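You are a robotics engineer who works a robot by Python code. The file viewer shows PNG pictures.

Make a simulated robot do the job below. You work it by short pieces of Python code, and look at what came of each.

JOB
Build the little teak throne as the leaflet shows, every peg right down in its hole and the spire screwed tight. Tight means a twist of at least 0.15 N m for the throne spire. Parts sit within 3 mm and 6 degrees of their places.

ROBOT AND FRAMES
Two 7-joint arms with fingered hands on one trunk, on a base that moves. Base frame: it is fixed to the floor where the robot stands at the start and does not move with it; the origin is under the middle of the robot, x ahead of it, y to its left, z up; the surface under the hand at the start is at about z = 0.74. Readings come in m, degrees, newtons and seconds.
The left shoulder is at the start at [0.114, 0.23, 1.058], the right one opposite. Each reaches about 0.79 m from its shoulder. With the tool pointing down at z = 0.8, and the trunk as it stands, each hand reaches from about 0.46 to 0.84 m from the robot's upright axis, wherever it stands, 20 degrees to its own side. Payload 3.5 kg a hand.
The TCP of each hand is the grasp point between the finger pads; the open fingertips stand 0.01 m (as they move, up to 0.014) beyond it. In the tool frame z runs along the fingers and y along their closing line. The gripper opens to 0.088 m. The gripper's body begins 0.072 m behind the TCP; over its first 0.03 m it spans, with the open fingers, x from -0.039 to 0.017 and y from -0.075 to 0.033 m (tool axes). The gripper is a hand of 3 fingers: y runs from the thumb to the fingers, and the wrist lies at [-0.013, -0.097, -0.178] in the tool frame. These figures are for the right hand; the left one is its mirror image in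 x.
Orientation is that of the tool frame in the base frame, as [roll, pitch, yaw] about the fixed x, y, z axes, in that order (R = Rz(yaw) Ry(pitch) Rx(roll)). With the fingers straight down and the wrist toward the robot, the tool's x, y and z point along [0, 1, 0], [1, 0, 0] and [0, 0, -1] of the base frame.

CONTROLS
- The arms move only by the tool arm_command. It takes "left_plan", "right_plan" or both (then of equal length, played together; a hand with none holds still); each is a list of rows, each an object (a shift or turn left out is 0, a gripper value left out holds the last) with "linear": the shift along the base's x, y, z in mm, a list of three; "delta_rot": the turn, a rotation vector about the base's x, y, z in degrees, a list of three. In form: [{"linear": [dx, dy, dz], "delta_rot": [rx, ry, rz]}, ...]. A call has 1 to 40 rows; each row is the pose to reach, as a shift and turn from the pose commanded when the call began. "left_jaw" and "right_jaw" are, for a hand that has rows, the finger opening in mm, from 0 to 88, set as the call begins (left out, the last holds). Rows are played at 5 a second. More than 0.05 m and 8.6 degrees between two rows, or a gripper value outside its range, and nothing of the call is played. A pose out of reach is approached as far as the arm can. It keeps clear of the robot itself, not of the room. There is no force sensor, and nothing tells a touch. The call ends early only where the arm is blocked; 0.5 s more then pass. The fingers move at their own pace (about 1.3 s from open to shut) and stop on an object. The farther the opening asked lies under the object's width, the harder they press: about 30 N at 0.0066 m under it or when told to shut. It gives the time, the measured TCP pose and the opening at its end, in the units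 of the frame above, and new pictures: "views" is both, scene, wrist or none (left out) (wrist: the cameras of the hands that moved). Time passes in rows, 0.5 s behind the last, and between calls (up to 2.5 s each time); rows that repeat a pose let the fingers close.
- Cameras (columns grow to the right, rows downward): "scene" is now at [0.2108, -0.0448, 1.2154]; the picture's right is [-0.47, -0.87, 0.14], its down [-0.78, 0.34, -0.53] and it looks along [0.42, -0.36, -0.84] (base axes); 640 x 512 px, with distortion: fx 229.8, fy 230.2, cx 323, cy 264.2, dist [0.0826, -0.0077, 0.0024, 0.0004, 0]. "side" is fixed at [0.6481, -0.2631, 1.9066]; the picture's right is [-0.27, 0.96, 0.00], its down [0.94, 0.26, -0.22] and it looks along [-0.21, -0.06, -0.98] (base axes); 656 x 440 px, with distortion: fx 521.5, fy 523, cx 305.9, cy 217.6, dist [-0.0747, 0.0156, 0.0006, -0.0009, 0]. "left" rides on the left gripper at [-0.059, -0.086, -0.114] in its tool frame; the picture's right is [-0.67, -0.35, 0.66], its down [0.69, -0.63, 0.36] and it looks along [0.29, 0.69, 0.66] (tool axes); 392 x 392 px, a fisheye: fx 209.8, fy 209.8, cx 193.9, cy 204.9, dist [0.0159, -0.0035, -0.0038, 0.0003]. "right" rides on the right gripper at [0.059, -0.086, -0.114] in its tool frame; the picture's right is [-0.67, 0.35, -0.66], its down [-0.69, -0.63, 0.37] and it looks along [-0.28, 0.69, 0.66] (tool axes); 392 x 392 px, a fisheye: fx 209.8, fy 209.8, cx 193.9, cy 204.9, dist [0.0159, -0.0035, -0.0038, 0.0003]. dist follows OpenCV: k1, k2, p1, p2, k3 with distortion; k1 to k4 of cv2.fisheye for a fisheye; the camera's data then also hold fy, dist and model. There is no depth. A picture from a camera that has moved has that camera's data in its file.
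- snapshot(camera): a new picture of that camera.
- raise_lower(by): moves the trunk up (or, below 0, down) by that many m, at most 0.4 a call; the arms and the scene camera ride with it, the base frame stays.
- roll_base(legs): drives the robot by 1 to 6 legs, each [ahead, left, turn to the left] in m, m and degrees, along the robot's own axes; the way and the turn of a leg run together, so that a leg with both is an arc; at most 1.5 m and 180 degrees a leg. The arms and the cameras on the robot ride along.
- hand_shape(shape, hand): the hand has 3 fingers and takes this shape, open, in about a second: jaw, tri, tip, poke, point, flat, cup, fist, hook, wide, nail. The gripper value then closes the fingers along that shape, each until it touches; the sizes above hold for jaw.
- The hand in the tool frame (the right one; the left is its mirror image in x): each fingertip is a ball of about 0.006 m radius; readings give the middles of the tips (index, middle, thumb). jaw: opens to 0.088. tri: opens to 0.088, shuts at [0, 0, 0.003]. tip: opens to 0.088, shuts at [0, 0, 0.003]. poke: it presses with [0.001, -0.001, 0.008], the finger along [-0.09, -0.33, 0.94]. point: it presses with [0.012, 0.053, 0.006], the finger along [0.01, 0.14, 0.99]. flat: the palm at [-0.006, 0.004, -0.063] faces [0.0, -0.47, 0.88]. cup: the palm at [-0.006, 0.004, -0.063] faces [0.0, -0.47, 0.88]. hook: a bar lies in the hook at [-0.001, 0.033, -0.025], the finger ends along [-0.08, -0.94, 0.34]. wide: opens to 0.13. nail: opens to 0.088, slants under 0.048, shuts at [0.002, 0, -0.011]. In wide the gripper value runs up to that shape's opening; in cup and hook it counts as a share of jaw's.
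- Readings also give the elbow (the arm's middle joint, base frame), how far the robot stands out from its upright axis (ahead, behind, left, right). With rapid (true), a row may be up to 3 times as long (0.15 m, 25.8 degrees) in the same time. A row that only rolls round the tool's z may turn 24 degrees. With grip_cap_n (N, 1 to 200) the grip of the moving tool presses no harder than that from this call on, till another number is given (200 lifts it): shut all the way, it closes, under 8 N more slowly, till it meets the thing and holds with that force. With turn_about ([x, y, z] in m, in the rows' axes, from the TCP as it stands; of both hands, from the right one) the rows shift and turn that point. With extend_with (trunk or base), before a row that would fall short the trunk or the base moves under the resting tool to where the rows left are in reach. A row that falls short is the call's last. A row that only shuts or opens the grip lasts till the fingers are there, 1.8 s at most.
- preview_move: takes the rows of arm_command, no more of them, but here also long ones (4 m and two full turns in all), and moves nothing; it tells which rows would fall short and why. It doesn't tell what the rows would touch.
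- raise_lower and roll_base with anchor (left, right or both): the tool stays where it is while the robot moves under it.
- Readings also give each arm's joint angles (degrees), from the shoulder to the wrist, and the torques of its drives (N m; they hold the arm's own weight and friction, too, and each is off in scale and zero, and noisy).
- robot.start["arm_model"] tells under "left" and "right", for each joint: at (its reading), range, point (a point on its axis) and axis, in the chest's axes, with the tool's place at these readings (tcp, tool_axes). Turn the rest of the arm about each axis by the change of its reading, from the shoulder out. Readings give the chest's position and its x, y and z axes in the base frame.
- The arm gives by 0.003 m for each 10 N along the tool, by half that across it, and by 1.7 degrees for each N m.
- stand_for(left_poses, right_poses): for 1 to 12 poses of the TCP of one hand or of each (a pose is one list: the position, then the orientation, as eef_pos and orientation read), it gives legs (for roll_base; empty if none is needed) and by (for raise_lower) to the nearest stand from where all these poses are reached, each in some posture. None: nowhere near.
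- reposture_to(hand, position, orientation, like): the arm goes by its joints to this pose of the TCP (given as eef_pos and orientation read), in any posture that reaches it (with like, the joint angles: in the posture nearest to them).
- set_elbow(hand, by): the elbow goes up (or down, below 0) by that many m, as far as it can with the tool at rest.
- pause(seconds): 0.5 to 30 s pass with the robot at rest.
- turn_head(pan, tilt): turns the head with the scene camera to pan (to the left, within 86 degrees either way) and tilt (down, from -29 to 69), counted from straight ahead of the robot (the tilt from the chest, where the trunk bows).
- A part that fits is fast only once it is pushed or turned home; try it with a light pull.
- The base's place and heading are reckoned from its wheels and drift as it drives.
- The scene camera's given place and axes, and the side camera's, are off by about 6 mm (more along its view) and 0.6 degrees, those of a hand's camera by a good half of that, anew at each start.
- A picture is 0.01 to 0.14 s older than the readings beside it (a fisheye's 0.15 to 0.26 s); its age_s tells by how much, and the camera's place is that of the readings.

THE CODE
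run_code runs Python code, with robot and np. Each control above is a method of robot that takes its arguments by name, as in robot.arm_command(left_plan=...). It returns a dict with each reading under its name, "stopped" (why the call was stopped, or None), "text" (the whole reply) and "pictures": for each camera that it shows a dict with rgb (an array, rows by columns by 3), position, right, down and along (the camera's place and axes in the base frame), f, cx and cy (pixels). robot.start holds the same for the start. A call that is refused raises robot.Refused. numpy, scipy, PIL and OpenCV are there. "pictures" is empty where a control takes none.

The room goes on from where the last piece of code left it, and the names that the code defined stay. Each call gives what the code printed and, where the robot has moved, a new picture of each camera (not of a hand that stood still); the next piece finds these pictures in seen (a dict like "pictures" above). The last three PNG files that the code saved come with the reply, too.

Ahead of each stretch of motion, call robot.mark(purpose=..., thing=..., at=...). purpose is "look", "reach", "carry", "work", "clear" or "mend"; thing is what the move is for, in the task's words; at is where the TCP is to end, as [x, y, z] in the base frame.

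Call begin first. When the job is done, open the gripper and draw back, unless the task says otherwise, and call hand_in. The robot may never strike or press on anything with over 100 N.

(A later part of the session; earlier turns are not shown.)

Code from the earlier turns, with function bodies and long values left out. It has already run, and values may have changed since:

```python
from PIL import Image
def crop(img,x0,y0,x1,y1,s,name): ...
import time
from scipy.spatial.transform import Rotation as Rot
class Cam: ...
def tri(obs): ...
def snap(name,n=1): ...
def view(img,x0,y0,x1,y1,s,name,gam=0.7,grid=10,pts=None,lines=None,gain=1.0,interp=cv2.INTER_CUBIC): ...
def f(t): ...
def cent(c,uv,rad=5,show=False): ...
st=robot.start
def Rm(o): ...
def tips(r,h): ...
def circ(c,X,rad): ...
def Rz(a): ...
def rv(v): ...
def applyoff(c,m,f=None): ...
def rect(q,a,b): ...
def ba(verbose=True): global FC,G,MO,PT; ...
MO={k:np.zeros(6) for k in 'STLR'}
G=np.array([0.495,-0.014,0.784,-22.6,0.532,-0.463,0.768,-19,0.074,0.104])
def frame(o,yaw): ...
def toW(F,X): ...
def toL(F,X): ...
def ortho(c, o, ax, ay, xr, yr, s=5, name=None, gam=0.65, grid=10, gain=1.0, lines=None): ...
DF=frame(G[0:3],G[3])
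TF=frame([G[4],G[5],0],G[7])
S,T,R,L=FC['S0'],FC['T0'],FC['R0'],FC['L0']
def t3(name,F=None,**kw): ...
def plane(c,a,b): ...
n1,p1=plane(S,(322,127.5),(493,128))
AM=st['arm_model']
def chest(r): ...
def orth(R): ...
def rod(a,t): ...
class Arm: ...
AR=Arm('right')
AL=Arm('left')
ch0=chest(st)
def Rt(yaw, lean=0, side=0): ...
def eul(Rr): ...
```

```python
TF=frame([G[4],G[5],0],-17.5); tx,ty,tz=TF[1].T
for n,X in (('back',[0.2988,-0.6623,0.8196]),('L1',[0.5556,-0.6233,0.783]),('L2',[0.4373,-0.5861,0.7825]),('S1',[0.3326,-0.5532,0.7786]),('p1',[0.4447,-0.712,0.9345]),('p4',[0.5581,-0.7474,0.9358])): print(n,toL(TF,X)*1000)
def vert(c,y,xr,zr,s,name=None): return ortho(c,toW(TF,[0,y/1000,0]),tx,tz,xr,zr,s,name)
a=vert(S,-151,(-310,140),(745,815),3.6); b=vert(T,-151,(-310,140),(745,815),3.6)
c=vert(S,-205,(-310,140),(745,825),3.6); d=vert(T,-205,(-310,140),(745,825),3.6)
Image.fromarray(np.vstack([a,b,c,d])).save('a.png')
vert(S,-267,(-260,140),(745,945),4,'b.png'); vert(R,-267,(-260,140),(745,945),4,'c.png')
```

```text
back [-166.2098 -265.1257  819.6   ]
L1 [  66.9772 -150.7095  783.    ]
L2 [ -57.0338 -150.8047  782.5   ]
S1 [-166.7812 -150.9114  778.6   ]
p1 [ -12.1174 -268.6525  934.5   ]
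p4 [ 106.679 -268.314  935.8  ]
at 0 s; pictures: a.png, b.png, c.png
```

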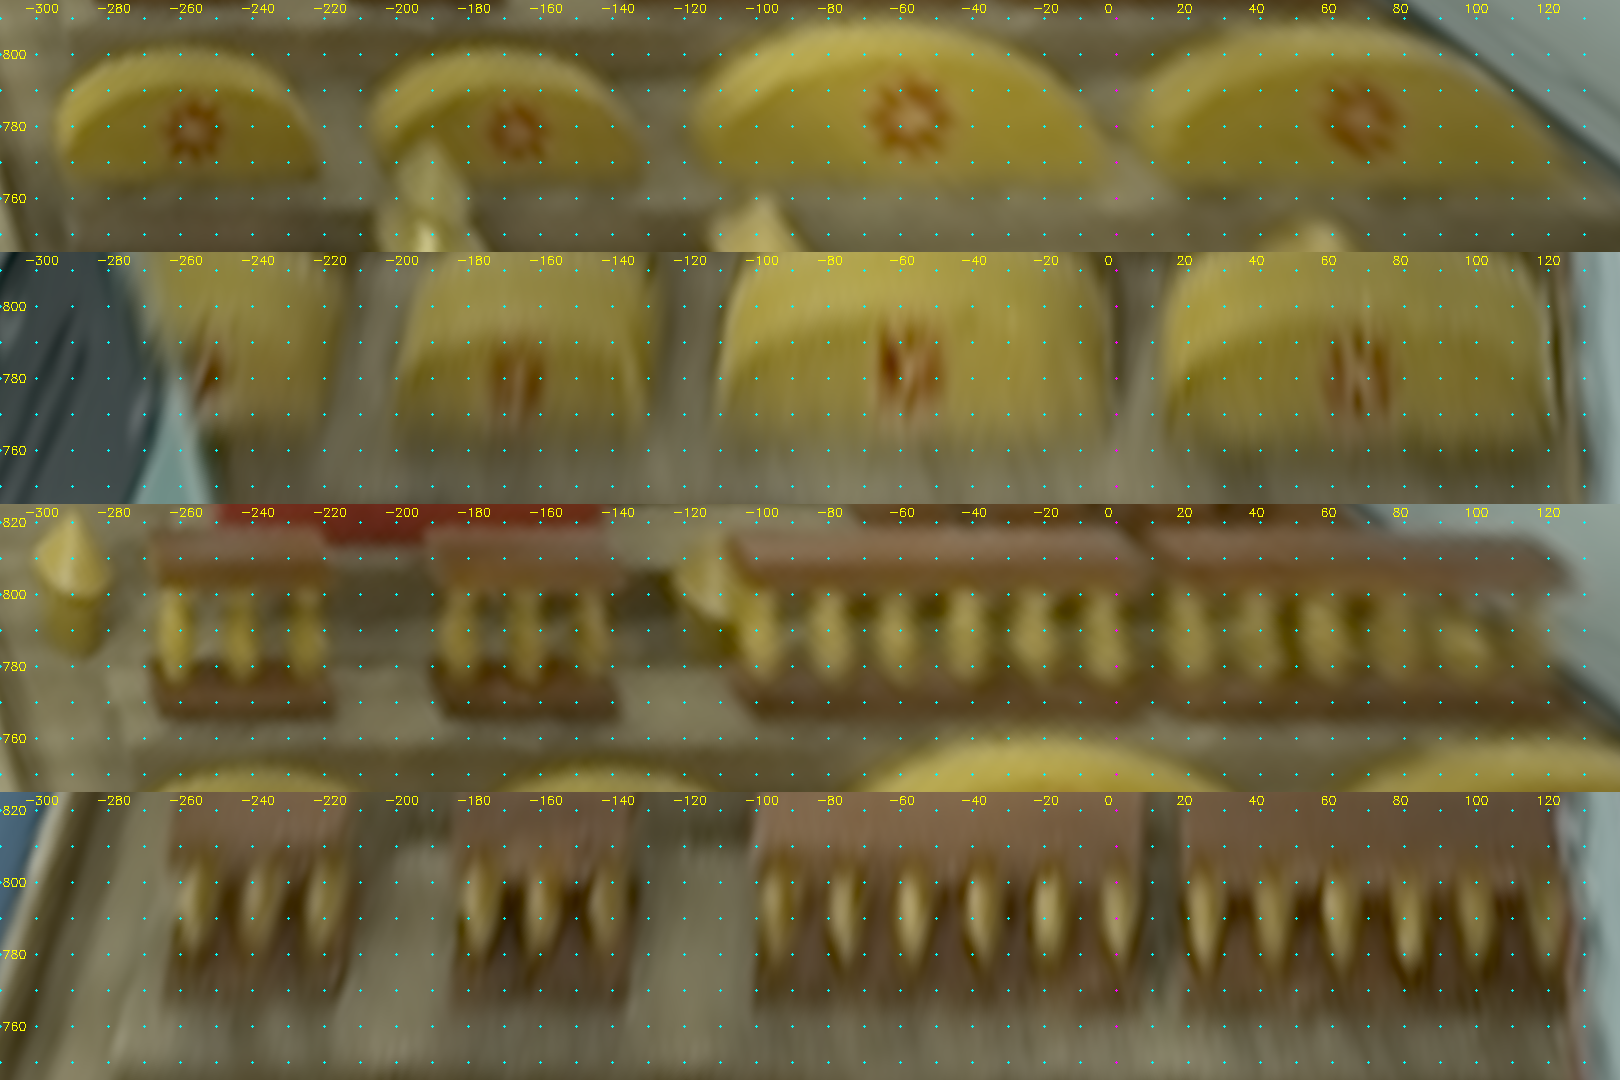

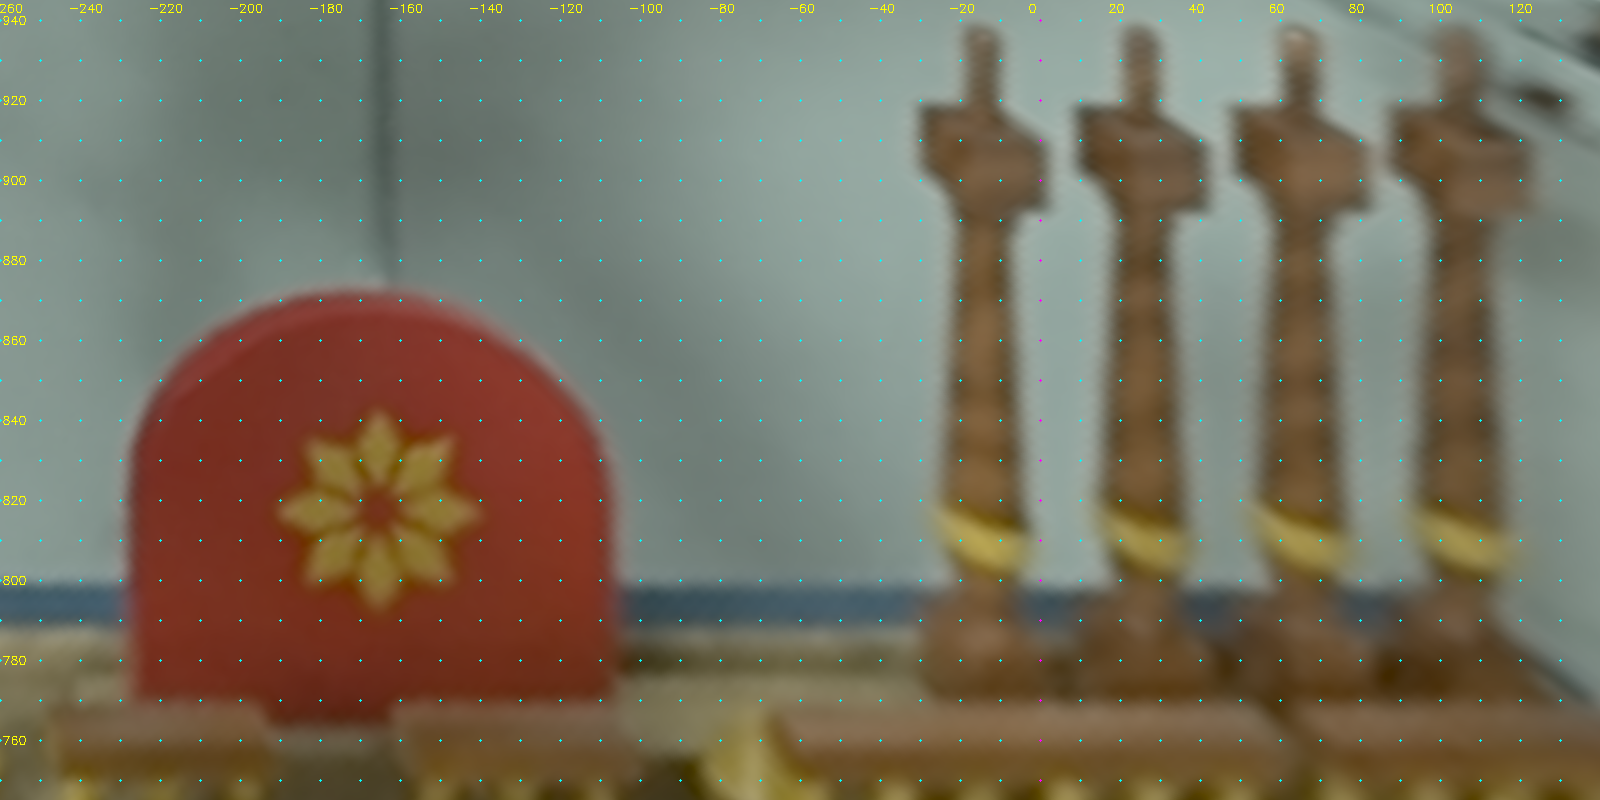

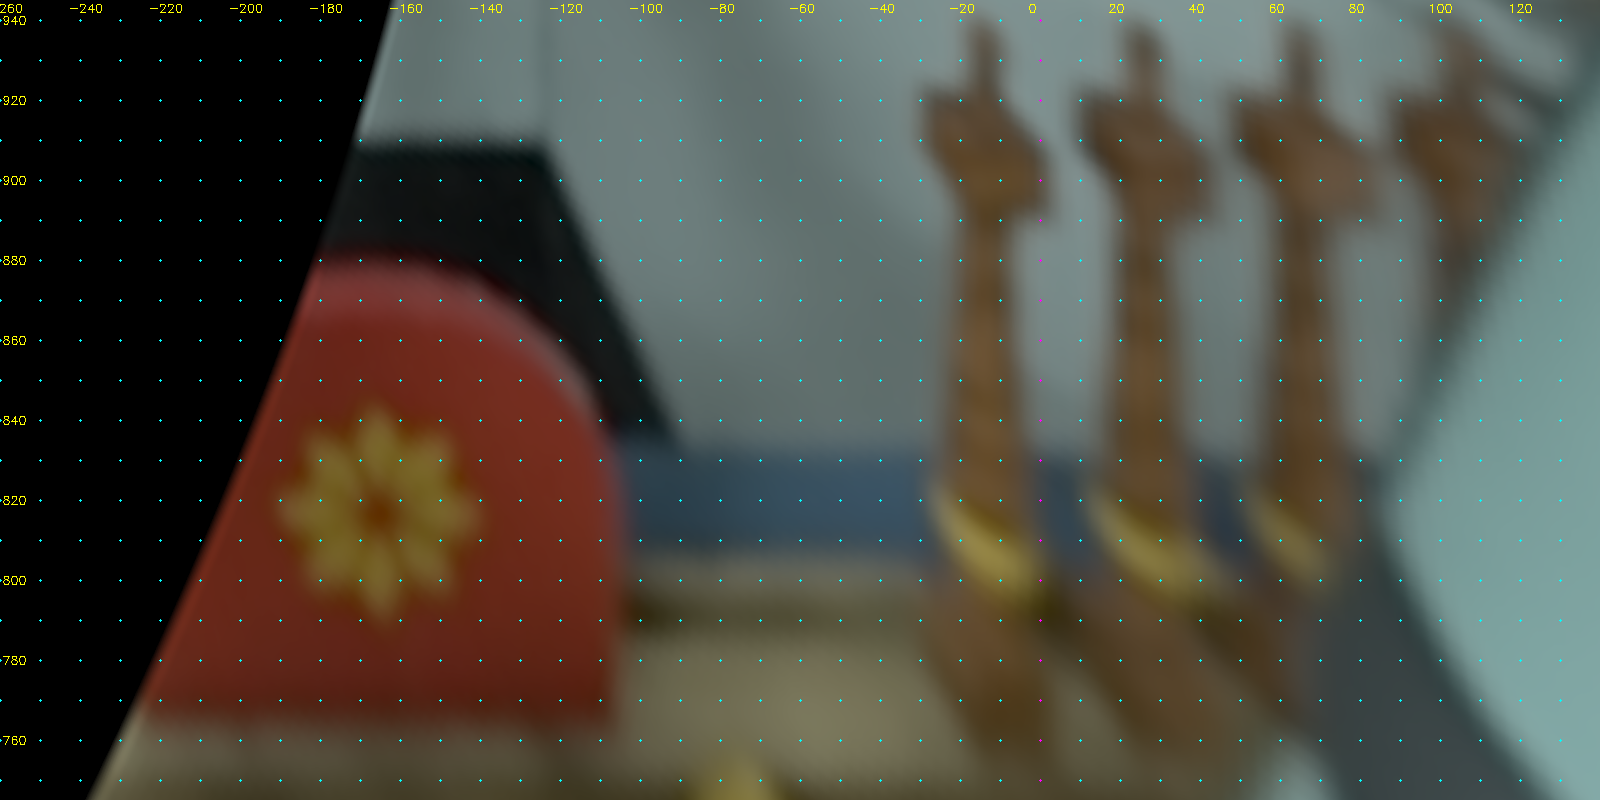

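```python
DY=G[3]; TY=-17.5
def Tp(x,y,z): return toW(TF,np.array([x,y,z])/1000)
def Dp(x,y,z): return toW(DF,np.array([x,y,z])/1000)
picks={'seat':(Tp(-222,-65,775),[-90,90]),'back':(Tp(-166,-269,850),[-90,90]),'rs1':(Tp(-241,-208,805),[-90,90]),'rl1':(Tp(73,-208,805),[-90,90]),'rl2':(Tp(-47,-208,805),[-90,90]),
 'p1':(Tp(-14,-269,905),[-90,0]),'p4':(Tp(106,-269,905),[-90,0]),'canopy':(Tp(0,0,790),[-90,0,90]),'dome':(Tp(-225,42,760),[-90,90]),'cl1':(Tp(67,-155,785),[-90,90]),'cs2':(Tp(-256,-155,782),[-90,90])}
places={'seat':(Dp(5,0,20),[0]),'back':(Dp(74,0,85),[0]),'rsL':(Dp(-74,64,40),[0]),'rsR':(Dp(-74,-64,40),[0]),'rlL':(Dp(0,104,40),[-90,90]),'rlR':(Dp(0,-104,40),[-90,90]),
 'pFL':(Dp(-74,104,140),[0,90]),'pFR':(Dp(-74,-104,140),[-90,0,90]),'pBL':(Dp(74,104,140),[0,90]),'can':(Dp(0,0,200),[-90,0,90]),'spire':(Dp(0,0,220),[-60,0,60,120]),'csL':(Dp(0,104,175),[-90,90]),'csR':(Dp(0,-104,175),[-90,90]),'clF':(Dp(-74,0,175),[0])}
rng=np.random.default_rng(0)
seeds=[np.array(st['right_joint angles'])]+[AR.rg[:,0]+(AR.rg[:,1]-AR.rg[:,0])*rng.uniform(.15,.85,7) for i in range(7)]
def standch(x,y,h): return (np.array([x,y,0])+Rz(h)@ch0[0],Rz(h)@ch0[1])
def test(x,y,h):
    ch=standch(x,y,h); out=[]
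    for dct,Y in ((picks,TY),(places,DY)):
        row=''
        for n,(X,ys) in dct.items():
            row+=f' {n}:'
            for yy in ys:
                Rr=Rt(Y+yy); W=X+Rr@[-0.0127,-0.097,-0.178]; sh=ch[0]+ch[1]@[0.045,-0.235,0.02]; d=np.linalg.norm(W-sh); ok=False
                if d<0.62:
                  for q0 in seeds:
                    q,e=AR.ik(X,Rr,q0,ch,40)
                    if e<1e-3: ok=True;break
                row+=f'[{yy} {d:.2f}{"" if ok else " NO"}]'
        out.append(row)
    print((x,y,h)); print('\n'.join(out))
t0=time.time()
test(0,0,0); test(-0.03,-0.12,0); test(-0.01,-0.12,-17); print(time.time()-t0)
```

```text
(0, 0, 0)
 seat:[-90 0.26][90 0.38] back:[-90 0.39][90 0.55] rs1:[-90 0.30][90 0.47] rl1:[-90 0.58][90 0.69 NO] rl2:[-90 0.46][90 0.59] p1:[-90 0.52][0 0.52] p4:[-90 0.63 NO][0 0.61 NO] canopy:[-90 0.47][0 0.40][90 0.53] dome:[-90 0.27][90 0.32] cl1:[-90 0.56][90 0.66 NO] cs2:[-90 0.27][90 0.42]
 seat:[0 0.39] back:[0 0.43] rsL:[0 0.42] rsR:[0 0.30] rlL:[-90 0.62 NO][90 0.47] rlR:[-90 0.44][90 0.33] pFL:[0 0.46][90 0.43] pFR:[-90 0.40][0 0.27][90 0.27] pBL:[0 0.52][90 0.52] can:[-90 0.54][0 0.40][90 0.40] spire:[-60 0.50][0 0.41][60 0.38][120 0.46] csL:[-90 0.62 NO][90 0.47] csR:[-90 0.45][90 0.34] clF:[0 0.37]
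(-0.03, -0.12, 0)
 seat:[-90 0.26][90 0.30] back:[-90 0.32][90 0.46] rs1:[-90 0.24 NO][90 0.36] rl1:[-90 0.54][90 0.62 NO] rl2:[-90 0.42][90 0.51] p1:[-90 0.46][0 0.43] p4:[-90 0.58][0 0.54] canopy:[-90 0.48][0 0.38][90 0.49] dome:[-90 0.31][90 0.28] cl1:[-90 0.53][90 0.59] cs2:[-90 0.22 NO][90 0.32]
 seat:[0 0.50] back:[0 0.52] rsL:[0 0.54] rsR:[0 0.41] rlL:[-90 0.72 NO][90 0.56] rlR:[-90 0.53][90 0.39] pFL:[0 0.58][90 0.53] pFR:[-90 0.50][0 0.38][90 0.34] pBL:[0 0.62 NO][90 0.60] can:[-90 0.64 NO][0 0.51][90 0.48] spire:[-60 0.61 NO][0 0.51][60 0.47][120 0.53] csL:[-90 0.73 NO][90 0.56] csR:[-90 0.54][90 0.40] clF:[0 0.48]
(-0.01, -0.12, -17)
 seat:[-90 0.31][90 0.33] back:[-90 0.35][90 0.46] rs1:[-90 0.27][90 0.37] rl1:[-90 0.58][90 0.65 NO] rl2:[-90 0.46][90 0.54] p1:[-90 0.50][0 0.45] p4:[-90 0.62 NO][0 0.56] canopy:[-90 0.54][0 0.43][90 0.53] dome:[-90 0.37][90 0.32] cl1:[-90 0.57][90 0.63 NO] cs2:[-90 0.26][90 0.33]
 seat:[0 0.55] back:[0 0.58] rsL:[0 0.59 NO] rsR:[0 0.46] rlL:[-90 0.78 NO][90 0.61 NO] rlR:[-90 0.59][90 0.45] pFL:[0 0.63 NO][90 0.58] pFR:[-90 0.56][0 0.43][90 0.40] pBL:[0 0.67 NO][90 0.65 NO] can:[-90 0.69 NO][0 0.56][90 0.54] spire:[-60 0.66 NO][0 0.56][60 0.52][120 0.58] csL:[-90 0.78 NO][90 0.62 NO] csR:[-90 0.59][90 0.45] clF:[0 0.53]
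17.008790969848633
at 0 s; pictures: none, as the robot has not moved
```

```python
t3('cush BL',S=(414.3,258),R=(93.6,304.3))
t3('cush BR',S=(430.8,256.7),R=(107.6,320.5))
t3('cush FR',S=(446.8,287.7),R=(76.5,349.5))
t3('cush FL',S=(429,290),R=(60,331.5),T=(282,147.5))
t3('gold BL',S=(410,257.5),R=(94,300),T=(262.5,183))
t3('gold FL',S=(425,294),R=(55.3,330),T=(286.3,146.7))
t3('gold FR',S=(449.5,290.8),R=(76,353))
t3('dome BL',S=(357,256.3),R=(67,241),T=(302.5,223.3))
t3('dome BR',S=(394,254),R=(93.8,279.5),T=(266,200.3))
t3('dome FR',S=(417.8,309),R=(36,325),T=(303,146))
t3('dome FL',S=(376.5,316),R=(6,279.5),T=(338.5,167.5))
view(S.img,400,245,465,310,16,'a.png',gam=0.55,grid=5)
view(R.img,45,290,125,365,14,'b.png',gam=0.55,grid=5)
view(T.img,255,135,345,230,12,'c.png',gam=0.55,grid=5)
```

```text
cush BL [ 0.3554 -0.4439  0.7835] tray [-177.9  -39.8  783.5] [array([0.1, 0.1]), array([ 0. , -0.1])]
cush BR [ 0.3425 -0.484   0.7848] tray [-178.1  -82.   784.8] [array([-0.5, -0.4]), array([-0.2,  0.7])]
cush FR [ 0.2611 -0.4618  0.7805] tray [-262.5  -85.3  780.5] [array([0.2, 0.1]), array([ 0. , -0.2])]
cush FL [ 0.2742 -0.4195  0.7791] tray [-262.7  -41.   779.1] [array([0.1, 0.3]), array([ 0.4, -0.5]), array([ 0.1, -0.3])]
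gold BL [ 0.3644 -0.441   0.7752] tray [-170.1  -34.3  775.2] [array([-0.5,  0. ]), array([-0.2, -0.6]), array([-0.6, -0.8])]
gold FL [ 0.2701 -0.411   0.7727] tray [-269.2  -34.1  772.7] [array([1.2, 0.4]), array([-0.2, -0.5]), array([-0. ,  0.7])]
gold FR [ 0.2534 -0.4657  0.7761] tray [-268.6  -91.3  776.1] [array([0., 0.]), array([ 0., -0.])]
dome BL [ 0.4275 -0.3297  0.7589] tray [-143.5   90.7  758.9] [array([0.2, 0.3]), array([ 0. , -0.7]), array([-0.3, -0.1])]
dome BR [ 0.3982 -0.4227  0.7597] tray [-143.5   -6.7  759.7] [array([-1. , -0.8]), array([-0.3,  1.2]), array([ 0. , -0.2])]
dome FR [ 0.2528 -0.3776  0.7608] tray [-295.7   -7.4  760.8] [array([-0., -0.]), array([-0.7, -0.3]), array([-0.6, -0. ])]
dome FL [ 0.2808 -0.2848  0.7564] tray [-296.9   89.5  756.4] [array([ 0.1, -0.2]), array([-0.8,  0.3]), array([-0.4,  0.5])]
at 0 s; pictures: a.png, b.png, c.png
```

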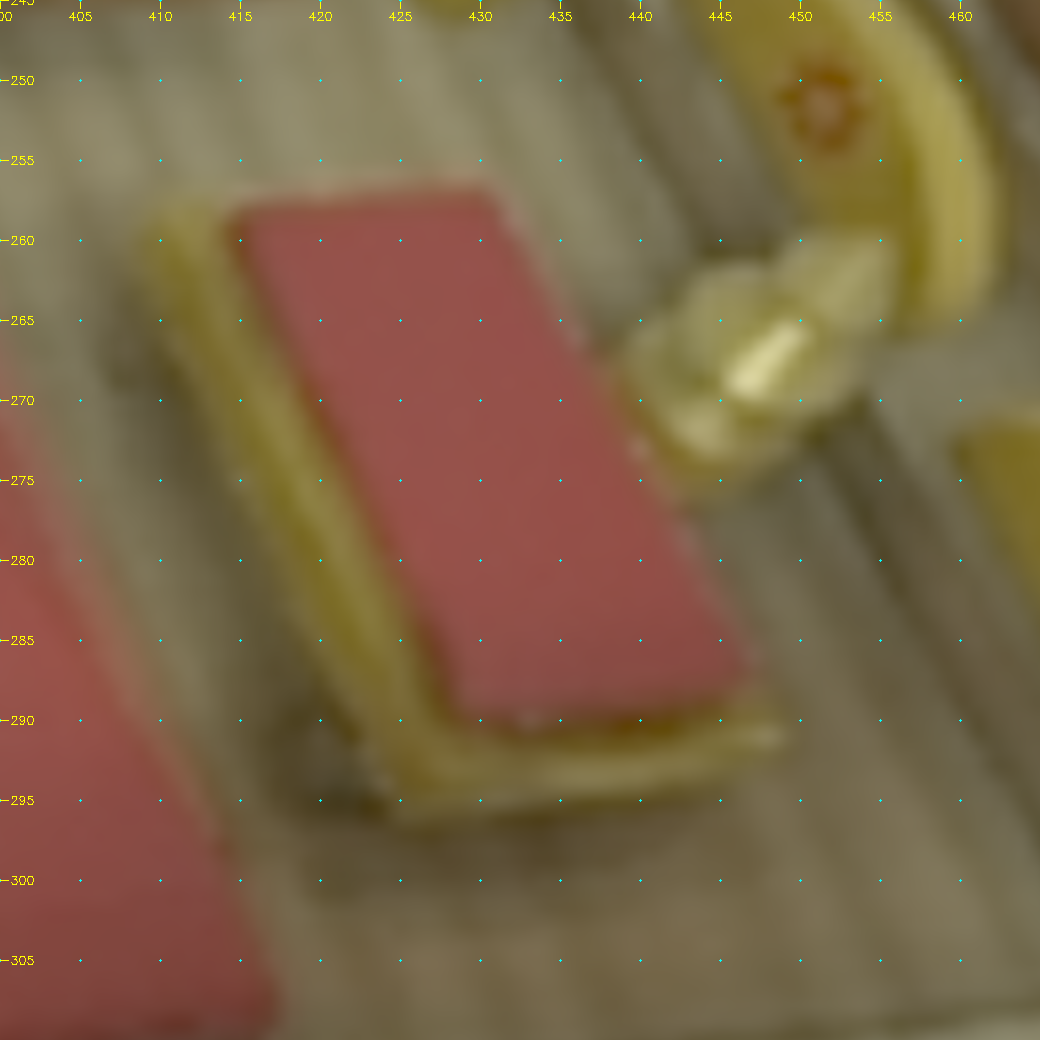

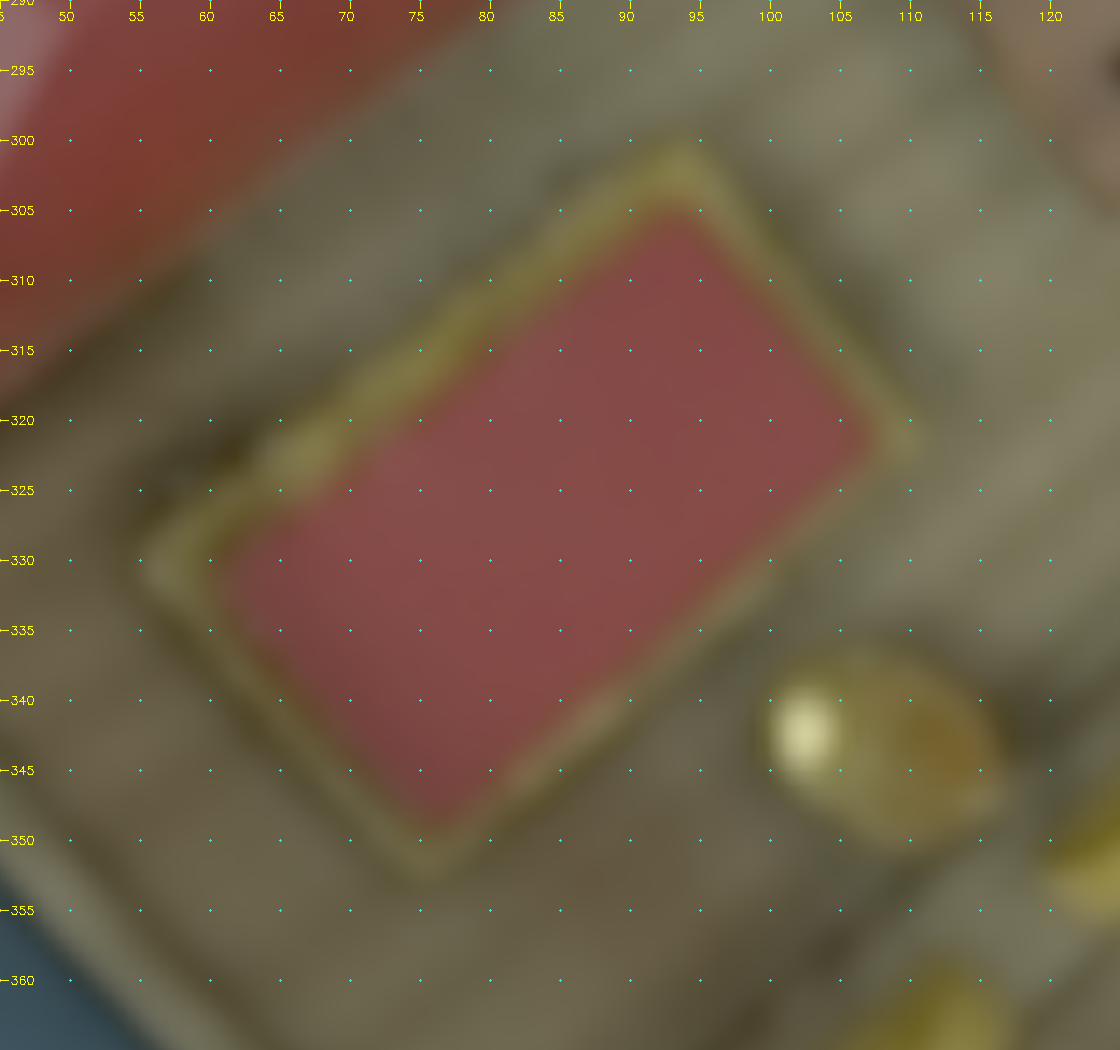

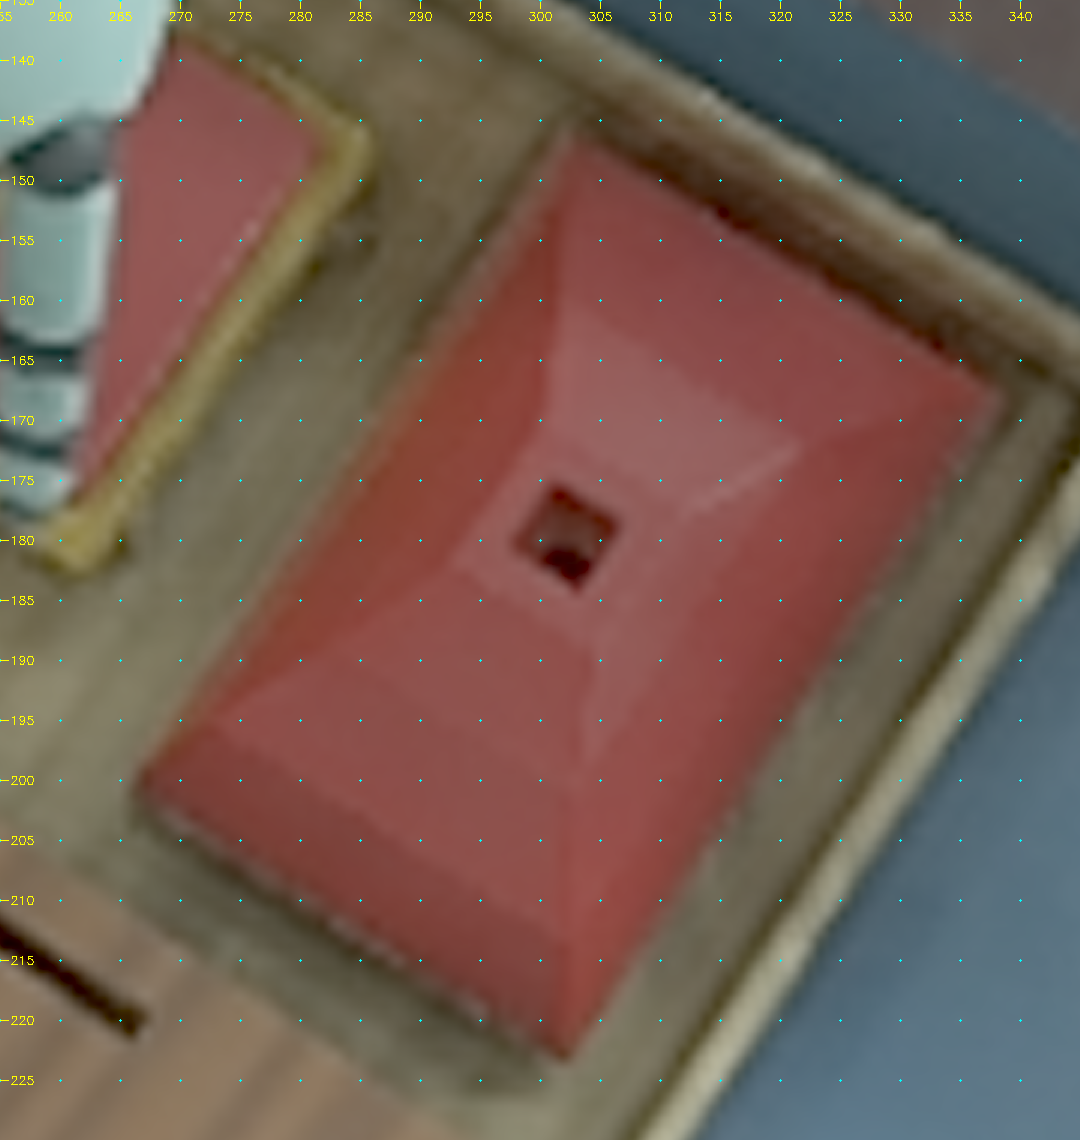

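```python
from scipy.spatial.transform import Slerp
CMD={h:(np.array(st[h+'_eef_pos']),Rm(st[h+'_orientation'])) for h in ('left','right')}
LAST=st; LOG=[]
def dense(wps,blend=0.03):
    # wps: list of (p,R); corners rounded
    n=len(wps); Ps=np.array([w[0] for w in wps]); Rs=Rot.from_matrix([w[1] for w in wps]); sl=Slerp(np.arange(n),Rs)
    lin=lambda u: np.array([np.interp(u,np.arange(n),Ps[:,k]) for k in range(3)]).T
    u=np.linspace(0,n-1,200*(n-1)+1); P=lin(u); Q=sl(u).as_matrix()
    Ls=np.linalg.norm(np.diff(Ps,axis=0),axis=1)+1e-9
    bl=blend if np.ndim(blend) else [blend]*(n-2)
    for i in range(1,n-1):
        a=min(0.45,bl[i-1]/Ls[i-1]); b=min(0.45,bl[i-1]/Ls[i])
        if a<1e-4 or b<1e-4: continue
        m=(u>i-a)&(u<i+b); t=((u[m]-(i-a))/(a+b))[:,None]
        A=lin(np.array([i-a]))[0];B=lin(np.array([i+b]))[0]
        P[m]=(1-t)**2*A+2*t*(1-t)*Ps[i]+t**2*B
        ra=(sl([i-a])[0]*Rs[i].inv()).as_rotvec(); rb=(sl([i+b])[0]*Rs[i].inv()).as_rotvec()
        if m.any(): Q[m]=(Rot.from_rotvec((1-t)**2*ra+t**2*rb)*Rs[i]).as_matrix()
    return P,Q
def timed(P,Q,v=0.044,w=7.8,v0=0.3,v1=0.2,acc=0.3,n=None):
    dp=np.linalg.norm(np.diff(P,axis=0),axis=1); dr=np.degrees(Rot.from_matrix(Q[1:]@Q[:-1].transpose(0,2,1)).magnitude())
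    s=np.r_[0,np.cumsum(np.maximum(dp/v,dr/w)+1e-9)]; Ltot=s[-1]
    g=np.linspace(0,Ltot,400); sp=np.minimum(1,np.minimum(np.sqrt((v0/2)**2+2*acc*g),np.sqrt((v1/2)**2+2*acc*0.6*(Ltot-g))))
    tt=np.r_[0,np.cumsum(np.diff(g)/(0.5*(sp[1:]+sp[:-1])))]
    N=max(1,int(np.ceil(tt[-1]))); 
    if n is not None: N=max(N,n)
    si=np.interp(np.linspace(0,tt[-1],N+1)[1:],tt,g); idx=np.clip(np.searchsorted(s,si),0,len(s)-1); idx[-1]=len(s)-1
    return [(P[i],Q[i]) for i in idx]
def plan(h,wps,blend=0.03,**kw): return timed(*dense([CMD[h]]+list(wps),blend),**kw)
def rows(h,poses):
    p0,R0=CMD[h]
    return [{'linear':[float(x) for x in (p-p0)*1000],'delta_rot':[float(x) for x in Rot.from_matrix(Rr@R0.T).as_rotvec(degrees=True)]} for p,Rr in poses]
def meas(r,h): return np.array(r[h+'_eef_pos']),Rm(r[h+'_orientation'])
def report(r,hs):
    for h in hs:
        p,Rr=meas(r,h); e=(p-CMD[h][0])*1000; er=Rot.from_matrix(Rr@CMD[h][1].T).as_rotvec(degrees=True)
        print(f"t={r['time']} {h} pos {p} err {np.round(e,1)} rot {np.round(er,2)} w {r[h+'_gripper_width']*1000:.1f} tq {r[h+'_joint torques']} stop {r['stopped']}")
def play(right=None,left=None,rj=None,lj=None,quiet=False,**kw):
    global LAST
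    a={}; hs=[]
    if right is not None: a['right_plan']=rows('right',right); hs.append('right')
    if left is not None: a['left_plan']=rows('left',left); hs.append('left')
    if rj is not None: a['right_jaw']=rj
    if lj is not None: a['left_jaw']=lj
    r=robot.arm_command(**a,**kw); LAST=r
    if right is not None: CMD['right']=right[-1]
    if left is not None: CMD['left']=left[-1]
    LOG.append((r,dict(CMD)))
    if not quiet or r['stopped']: report(r,hs)
    if r['stopped']: print(r['text'])
    return r
def prev(right=None,left=None):
    a={}
    if right is not None: a['right_plan']=rows('right',right)
    if left is not None: a['left_plan']=rows('left',left)
    r=robot.preview_move(**a); print(r['text']); return r
def mark(purpose,thing,at): robot.mark(purpose=purpose,thing=thing,at=[float(x) for x in at])
# left watch pose
LW=(Dp(30,245,45),Rt(DY-72))
lc=L.copy(); Rl=Rm(st['left_orientation']); off=Rl.T@(L.p-np.array(st['left_eef_pos'])); Rc=Rl.T@L.R
lc.p=LW[0]+LW[1]@off; lc.R=LW[1]@Rc
print('cam in dais',toL(DF,lc.p)); 
for z in (0,150): print(lc.proj([Dp(x,y,z) for x in (-74,74) for y in (104,-104)]).round())
SEATG=(Tp(-230,-62.5,772),Rt(TY+90))
pr=plan('right',[(SEATG[0]+[0,0,0.11],SEATG[1]),(SEATG[0]+[0,0,0.055],SEATG[1])])
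pl=plan('left',[(Dp(0,215,260),Rt(DY-50)),LW],blend=0.1)
print(len(pr),len(pl)); prev(right=pr); prev(left=pl)
prev(right=pr+[SEATG,(SEATG[0]+[0,0,0.08],SEATG[1]),(Dp(5,10,80),Rt(DY)),(Dp(5,10,8),Rt(DY))]);
```

```text
cam in dais [-0.0547  0.3062  0.1558]
[[272. 101.]
 [226.  54.]
 [178. 168.]
 [170.  99.]]
[[183.  -8.]
 [172.  -3.]
 [ 79. 105.]
 [113.  55.]]
14 18
every row is in reach
right fingertips at the last pose, as now bent (base frame): [[0.308, -0.401, 0.827], [0.321, -0.404, 0.826], [0.283, -0.497, 0.828]]
every row is in reach
left fingertips at the last pose, as now bent (base frame): [[0.61, 0.155, 0.828], [0.624, 0.153, 0.827], [0.623, 0.253, 0.829]]
right hand would fall short: row 17, 18 (row 17: joint 3, 4 at its end (1 is at the shoulder); short by 0.322 m and 63.0 degrees; another posture of the arm reaches the last pose; with extend_with the robot looks for a place from which the rows are in reach)
right fingertips at the last pose, as now bent (base frame): [[0.553, -0.019, 0.791], [0.548, -0.032, 0.79], [0.459, 0.015, 0.792]]
at 0 s; pictures: scene, side
```

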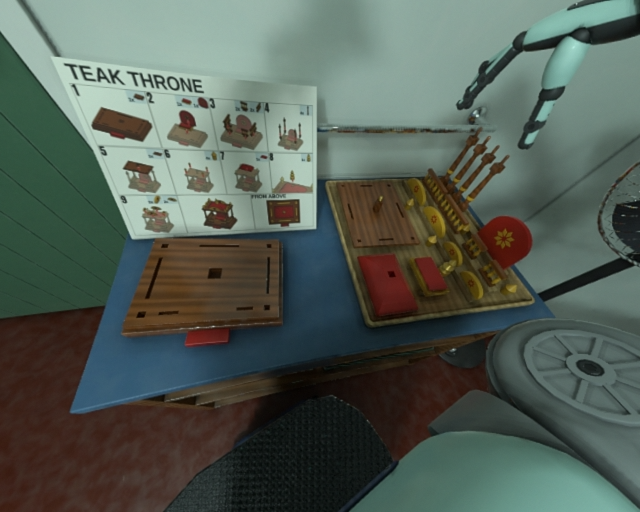

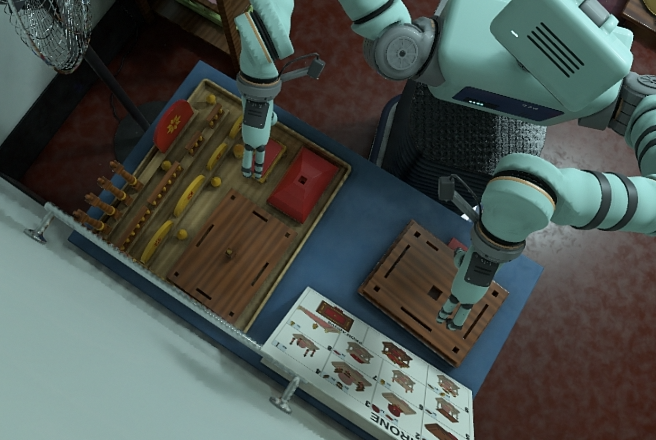

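```python
def pv(wps,h='right'):
    r=robot.preview_move(**{h+'_plan':rows(h,wps)}); print(r['text'].split('\n')[0]); return r
up=lambda w,dz:(w[0]+[0,0,dz],w[1])
base=[up(SEATG,0.11),SEATG,up(SEATG,0.08)]
for mid in ([0.45,-0.30,0.88],[0.50,-0.29,0.88],[0.53,-0.28,0.90]):
    for y in (20,45):
        print(mid,y); r=pv(base+[(np.array(mid),Rt(y)),(Dp(5,10,70),Rt(DY)),(Dp(5,10,8),Rt(DY))])
print(r.keys())
```

```text
[0.45, -0.3, 0.88] 20
every row is in reach
[0.45, -0.3, 0.88] 45
every row is in reach
[0.5, -0.29, 0.88] 20
every row is in reach
[0.5, -0.29, 0.88] 45
every row is in reach
[0.53, -0.28, 0.9] 20
every row is in reach
[0.53, -0.28, 0.9] 45
every row is in reach
dict_keys(['stopped', 'text', 'every row is in reach', 'right fingertips at the last pose, as now bent (base frame)', 'pictures'])
at 0 s; pictures: scene, side
```

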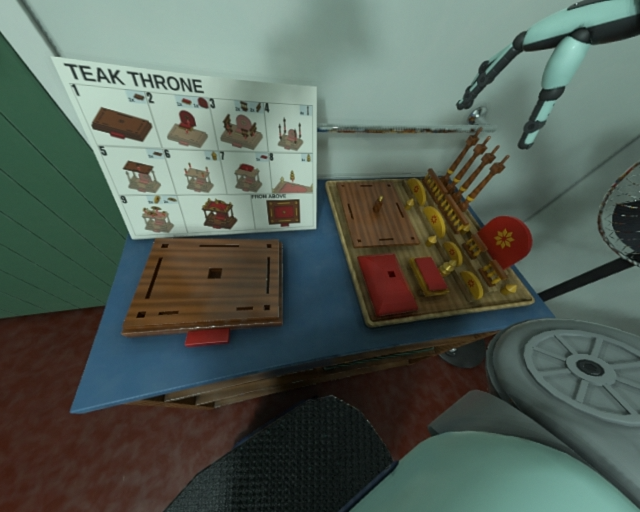

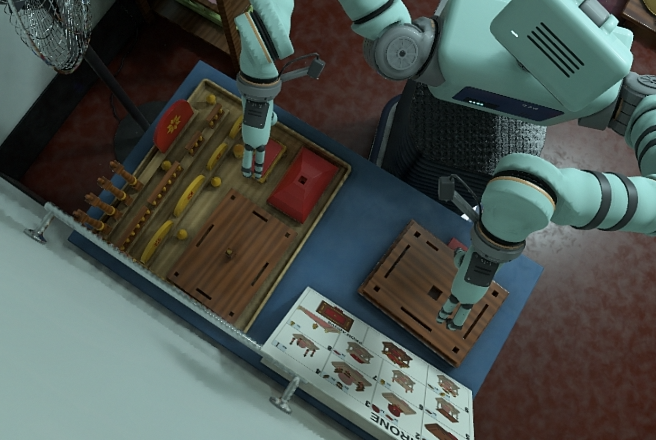

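```python
def M(y,z=0.90): return (np.array([0.48,-0.30,z]),Rt(y))
pre=base+[M(30),(Dp(5,10,70),Rt(DY))]
def chk(n,wps): print(n,end=': '); pv(pre+wps)
bk=(Tp(-166,-269,850),Rt(TY-90))
chk('back',[M(-60,0.93),(Tp(-140,-200,930),Rt(TY-80)),up(bk,.05),bk,up(bk,.11),M(-60,0.95),(Dp(74,0,130),Rt(DY)),(Dp(74,0,85),Rt(DY))])
g=(Tp(-241,-208,805),Rt(TY+90)); chk('rs +90',[M(30),up(g,.07),g,up(g,.07),M(30),(Dp(-74,-64,80),Rt(DY)),(Dp(-74,-64,40),Rt(DY))])
g=(Tp(-161,-208,805),Rt(TY+90)); chk('rs +90 L',[M(30),up(g,.07),g,up(g,.07),M(30),(Dp(-74,64,80),Rt(DY)),(Dp(-74,64,40),Rt(DY))])
for sd in (0,12,-12):
  g=(Tp(55,-208,805),Rt(TY-90,0,sd)); print(sd,g[1][:,2]@tx); chk('rl1',[M(-60),up(g,.07),g,up(g,.07),M(-60),(Dp(0,-104,80),Rt(DY-90,0,sd)),(Dp(0,-104,40),Rt(DY-90,0,sd))])
g=(Tp(-47,-208,805),Rt(TY-90)); chk('rl2',[M(-60),up(g,.07),g,up(g,.07),M(-30,.95),(Dp(0,0,150),Rt(DY+50)),(Dp(0,104,80),Rt(DY+90)),(Dp(0,104,40),Rt(DY+90))])
for sd in (20,30):
  g=(Tp(106,-269,905),Rt(TY-90,0,sd)); chk('p4',[M(-60,1.0),up(g,.05),g,up(g,.07),M(-60,1.0),(Dp(74,-104,200),Rt(DY,0,sd)),(Dp(74,-104,140),Rt(DY,0,sd))])
g=(Tp(-14,-269,905),Rt(TY-90)); chk('p1',[M(-60,1.0),up(g,.05),g,up(g,.07),M(-60,1.05),(Dp(74,104,200),Rt(DY)),(Dp(74,104,140),Rt(DY))])
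g=(Tp(0,0,790),Rt(TY)); chk('canopy',[M(-20),up(g,.05),g,up(g,.07),(Tp(-150,100,1000),Rt(20)),(Dp(0,0,220),Rt(DY+90)),(Dp(0,0,170),Rt(DY+90))])
g=(Tp(-220,42,760),Rt(TY+90)); chk('dome',[M(40),up(g,.07),g,up(g,.07),M(30,1.02),(Dp(0,0,220),Rt(DY)),(Dp(0,0,160),Rt(DY))])
g=(Tp(50,-155,785),Rt(TY-90,0,12)); chk('cl1',[M(-60),up(g,.07),g,up(g,.07),M(-60,1.0),(Dp(-74,0,220),Rt(DY,0,12)),(Dp(-74,0,170),Rt(DY,0,12))])
chk('spire',[(Dp(0,0,215),Rt(DY+y)) for y in (0,60,120,150,60,0,-40,-70,-90)])
```

```text
back: every row is in reach
rs +90: right hand would fall short: row 7, 9 (row 7: joint 2, 5 at its end (1 is at the shoulder); short by 0.023 m and 3.0 degrees; the last pose is in reach with the trunk moved by -0.05 m; with extend_with the robot looks for a place from which the rows are in reach)
rs +90 L: every row is in reach
0 0.0
rl1: right hand would fall short: row 11, 12 (row 11: joint 3, 7 at its end (1 is at the shoulder); short by 0.128 m and 35.0 degrees; another posture of the arm reaches the last pose; with extend_with the robot looks for a place from which the rows are in reach)
12 0.2079116908177593
rl1: right hand would fall short: row 11, 12 (row 11: joint 3, 7 at its end (1 is at the shoulder); short by 0.156 m and 44.0 degrees; another posture of the arm reaches the last pose; with extend_with the robot looks for a place from which the rows are in reach)
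-12 -0.2079116908177593
rl1: right hand would fall short: row 11, 12 (row 11: joint 3, 5, 7 at its end (1 is at the shoulder); short by 0.055 m and 15.0 degrees; another posture of the arm reaches the last pose; with extend_with the robot looks for a place from which the rows are in reach)
rl2: every row is in reach
p4: every row is in reach
p4: every row is in reach
p1: right hand would fall short: row 11, 12 (row 11: the arm would meet the other arm; short by 0.231 m and 23.0 degrees; another posture of the arm reaches the last pose; with extend_with the robot looks for a place from which the rows are in reach)
canopy: right hand would fall short: row 11, 12 (row 11: the arm would meet the other arm; short by 0.025 m and 4.0 degrees; the last pose is in reach with the trunk moved by -0.05 m; with extend_with the robot looks for a place from which the rows are in reach)
dome: every row is in reach
cl1: every row is in reach
spire: right hand would fall short: row 8, 9, 10, 13, 14 (row 8: the arm would meet the other arm; short by 0.0 m and 56.0 degrees; another posture of the arm reaches the last pose; with extend_with the robot looks for a place from which the rows are in reach)
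at 0 s; pictures: scene, side
```

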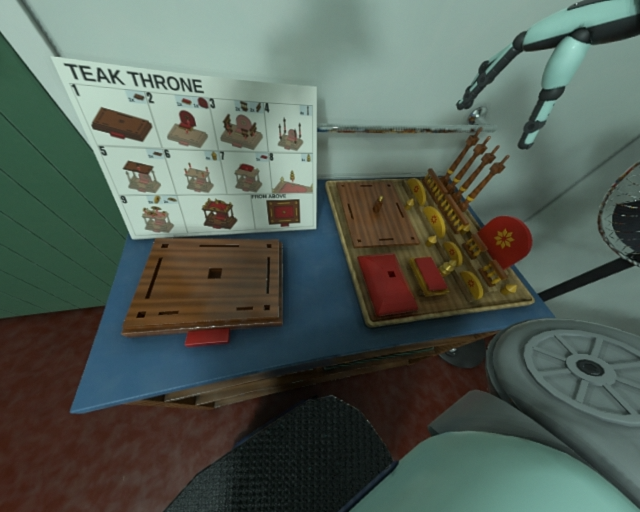

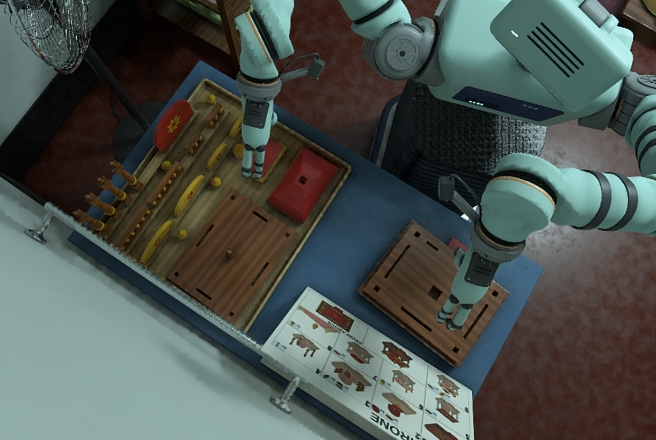

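```python
LW=(Dp(40,245,42),Rt(DY-60))
wl=[(Dp(0,215,260),Rt(DY-45)),LW]; wr=[up(SEATG,0.12),up(SEATG,0.04)]
pl=plan('left',wl,blend=0.1); pr=plan('right',wr,blend=0.06,n=len(pl)); pl=plan('left',wl,blend=0.1,n=len(pr))
mark('reach','seat',wr[-1][0])
r=play(right=pr,left=pl,rj=70,lj=10); print(r['text'])
def shots(tag,which='STLR',n=10):
    out={}
    for k in which:
        c=snap({'S':'scene','T':'side','L':'left','R':'right'}[k],n if k in 'LR' else 3)
        RAW[k+tag]=c; out[k]=applyoff(c,MO[k]); out[k].nom=c; out[k].key=k+tag
    STATE[tag]=(LAST,dict(CMD))
    return out
RAW={};STATE={}
C=shots('1')
```

```text
t=4.5 right pos [ 0.2981 -0.4491  0.8143] err [-0.8  0.8  2.3] rot [ 0.25  0.13 -0.  ] w 70.9 tq [0.25, -1.15, 5.29, -0.36, 0.25, 0.15, -0.03] stop None
t=4.5 left pos [0.6293 0.2014 0.8281] err [-0.9  3.7  3.4] rot [-0.19 -0.12  0.25] w 10.2 tq [14.62, 5.87, 5.07, 1.87, 0.32, 0.22, 0.02] stop None
time: 4.5
left_eef_pos: [0.6293, 0.2014, 0.8281]
left_orientation: [179.8, -0.1, 7.4]
left_gripper_width: 0.0102
left_shape: jaw
left_fingertips: [[-0.0052, 0.0102, 0.0045], [0.0089, 0.0112, 0.0033], [0.0005, -0.0119, 0.0015]]
left_joint angles: [74.1, 51.2, -37.5, 69.4, 128.0, -96.4, -27.3]
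left_joint torques: [14.62, 5.87, 5.07, 1.87, 0.32, 0.22, 0.02]
left_elbow: [0.3595, 0.3975, 0.9598]
right_eef_pos: [0.2981, -0.4491, 0.8143]
right_orientation: [179.8, -0.2, 162.5]
right_gripper_width: 0.0709
right_shape: jaw
right_fingertips: [[0.0058, 0.0406, 0.0046], [-0.0084, 0.0412, 0.0028], [0.0007, -0.0407, 0.0029]]
right_joint angles: [112.9, 137.9, -121.8, 117.2, 153.3, -74.5, -69.9]
right_joint torques: [0.25, -1.15, 5.29, -0.36, 0.25, 0.15, -0.03]
right_elbow: [0.011, -0.5102, 1.0981]
left joints allow a turn about the tool's z of: [50.0, -150.0]
right joints allow a turn about the tool's z of: [60.0, -180.0]
trunk travel left (down, up): [-0.125, 0.33]
robot x, y, heading: [0.0011, 0.001, -0.2]
stands out: [0.687, 0.238, 0.472, 0.594]
chest position: [0.0586, -0.0002, 1.0375]
chest axes: [[0.9583, 0.0002, -0.2857], [0.0, 1.0, 0.0007], [0.2857, -0.0007, 0.9583]]
head pan, tilt: [-29.4, 43.1]
at 5 s; pictures: scene, right, left, side
```

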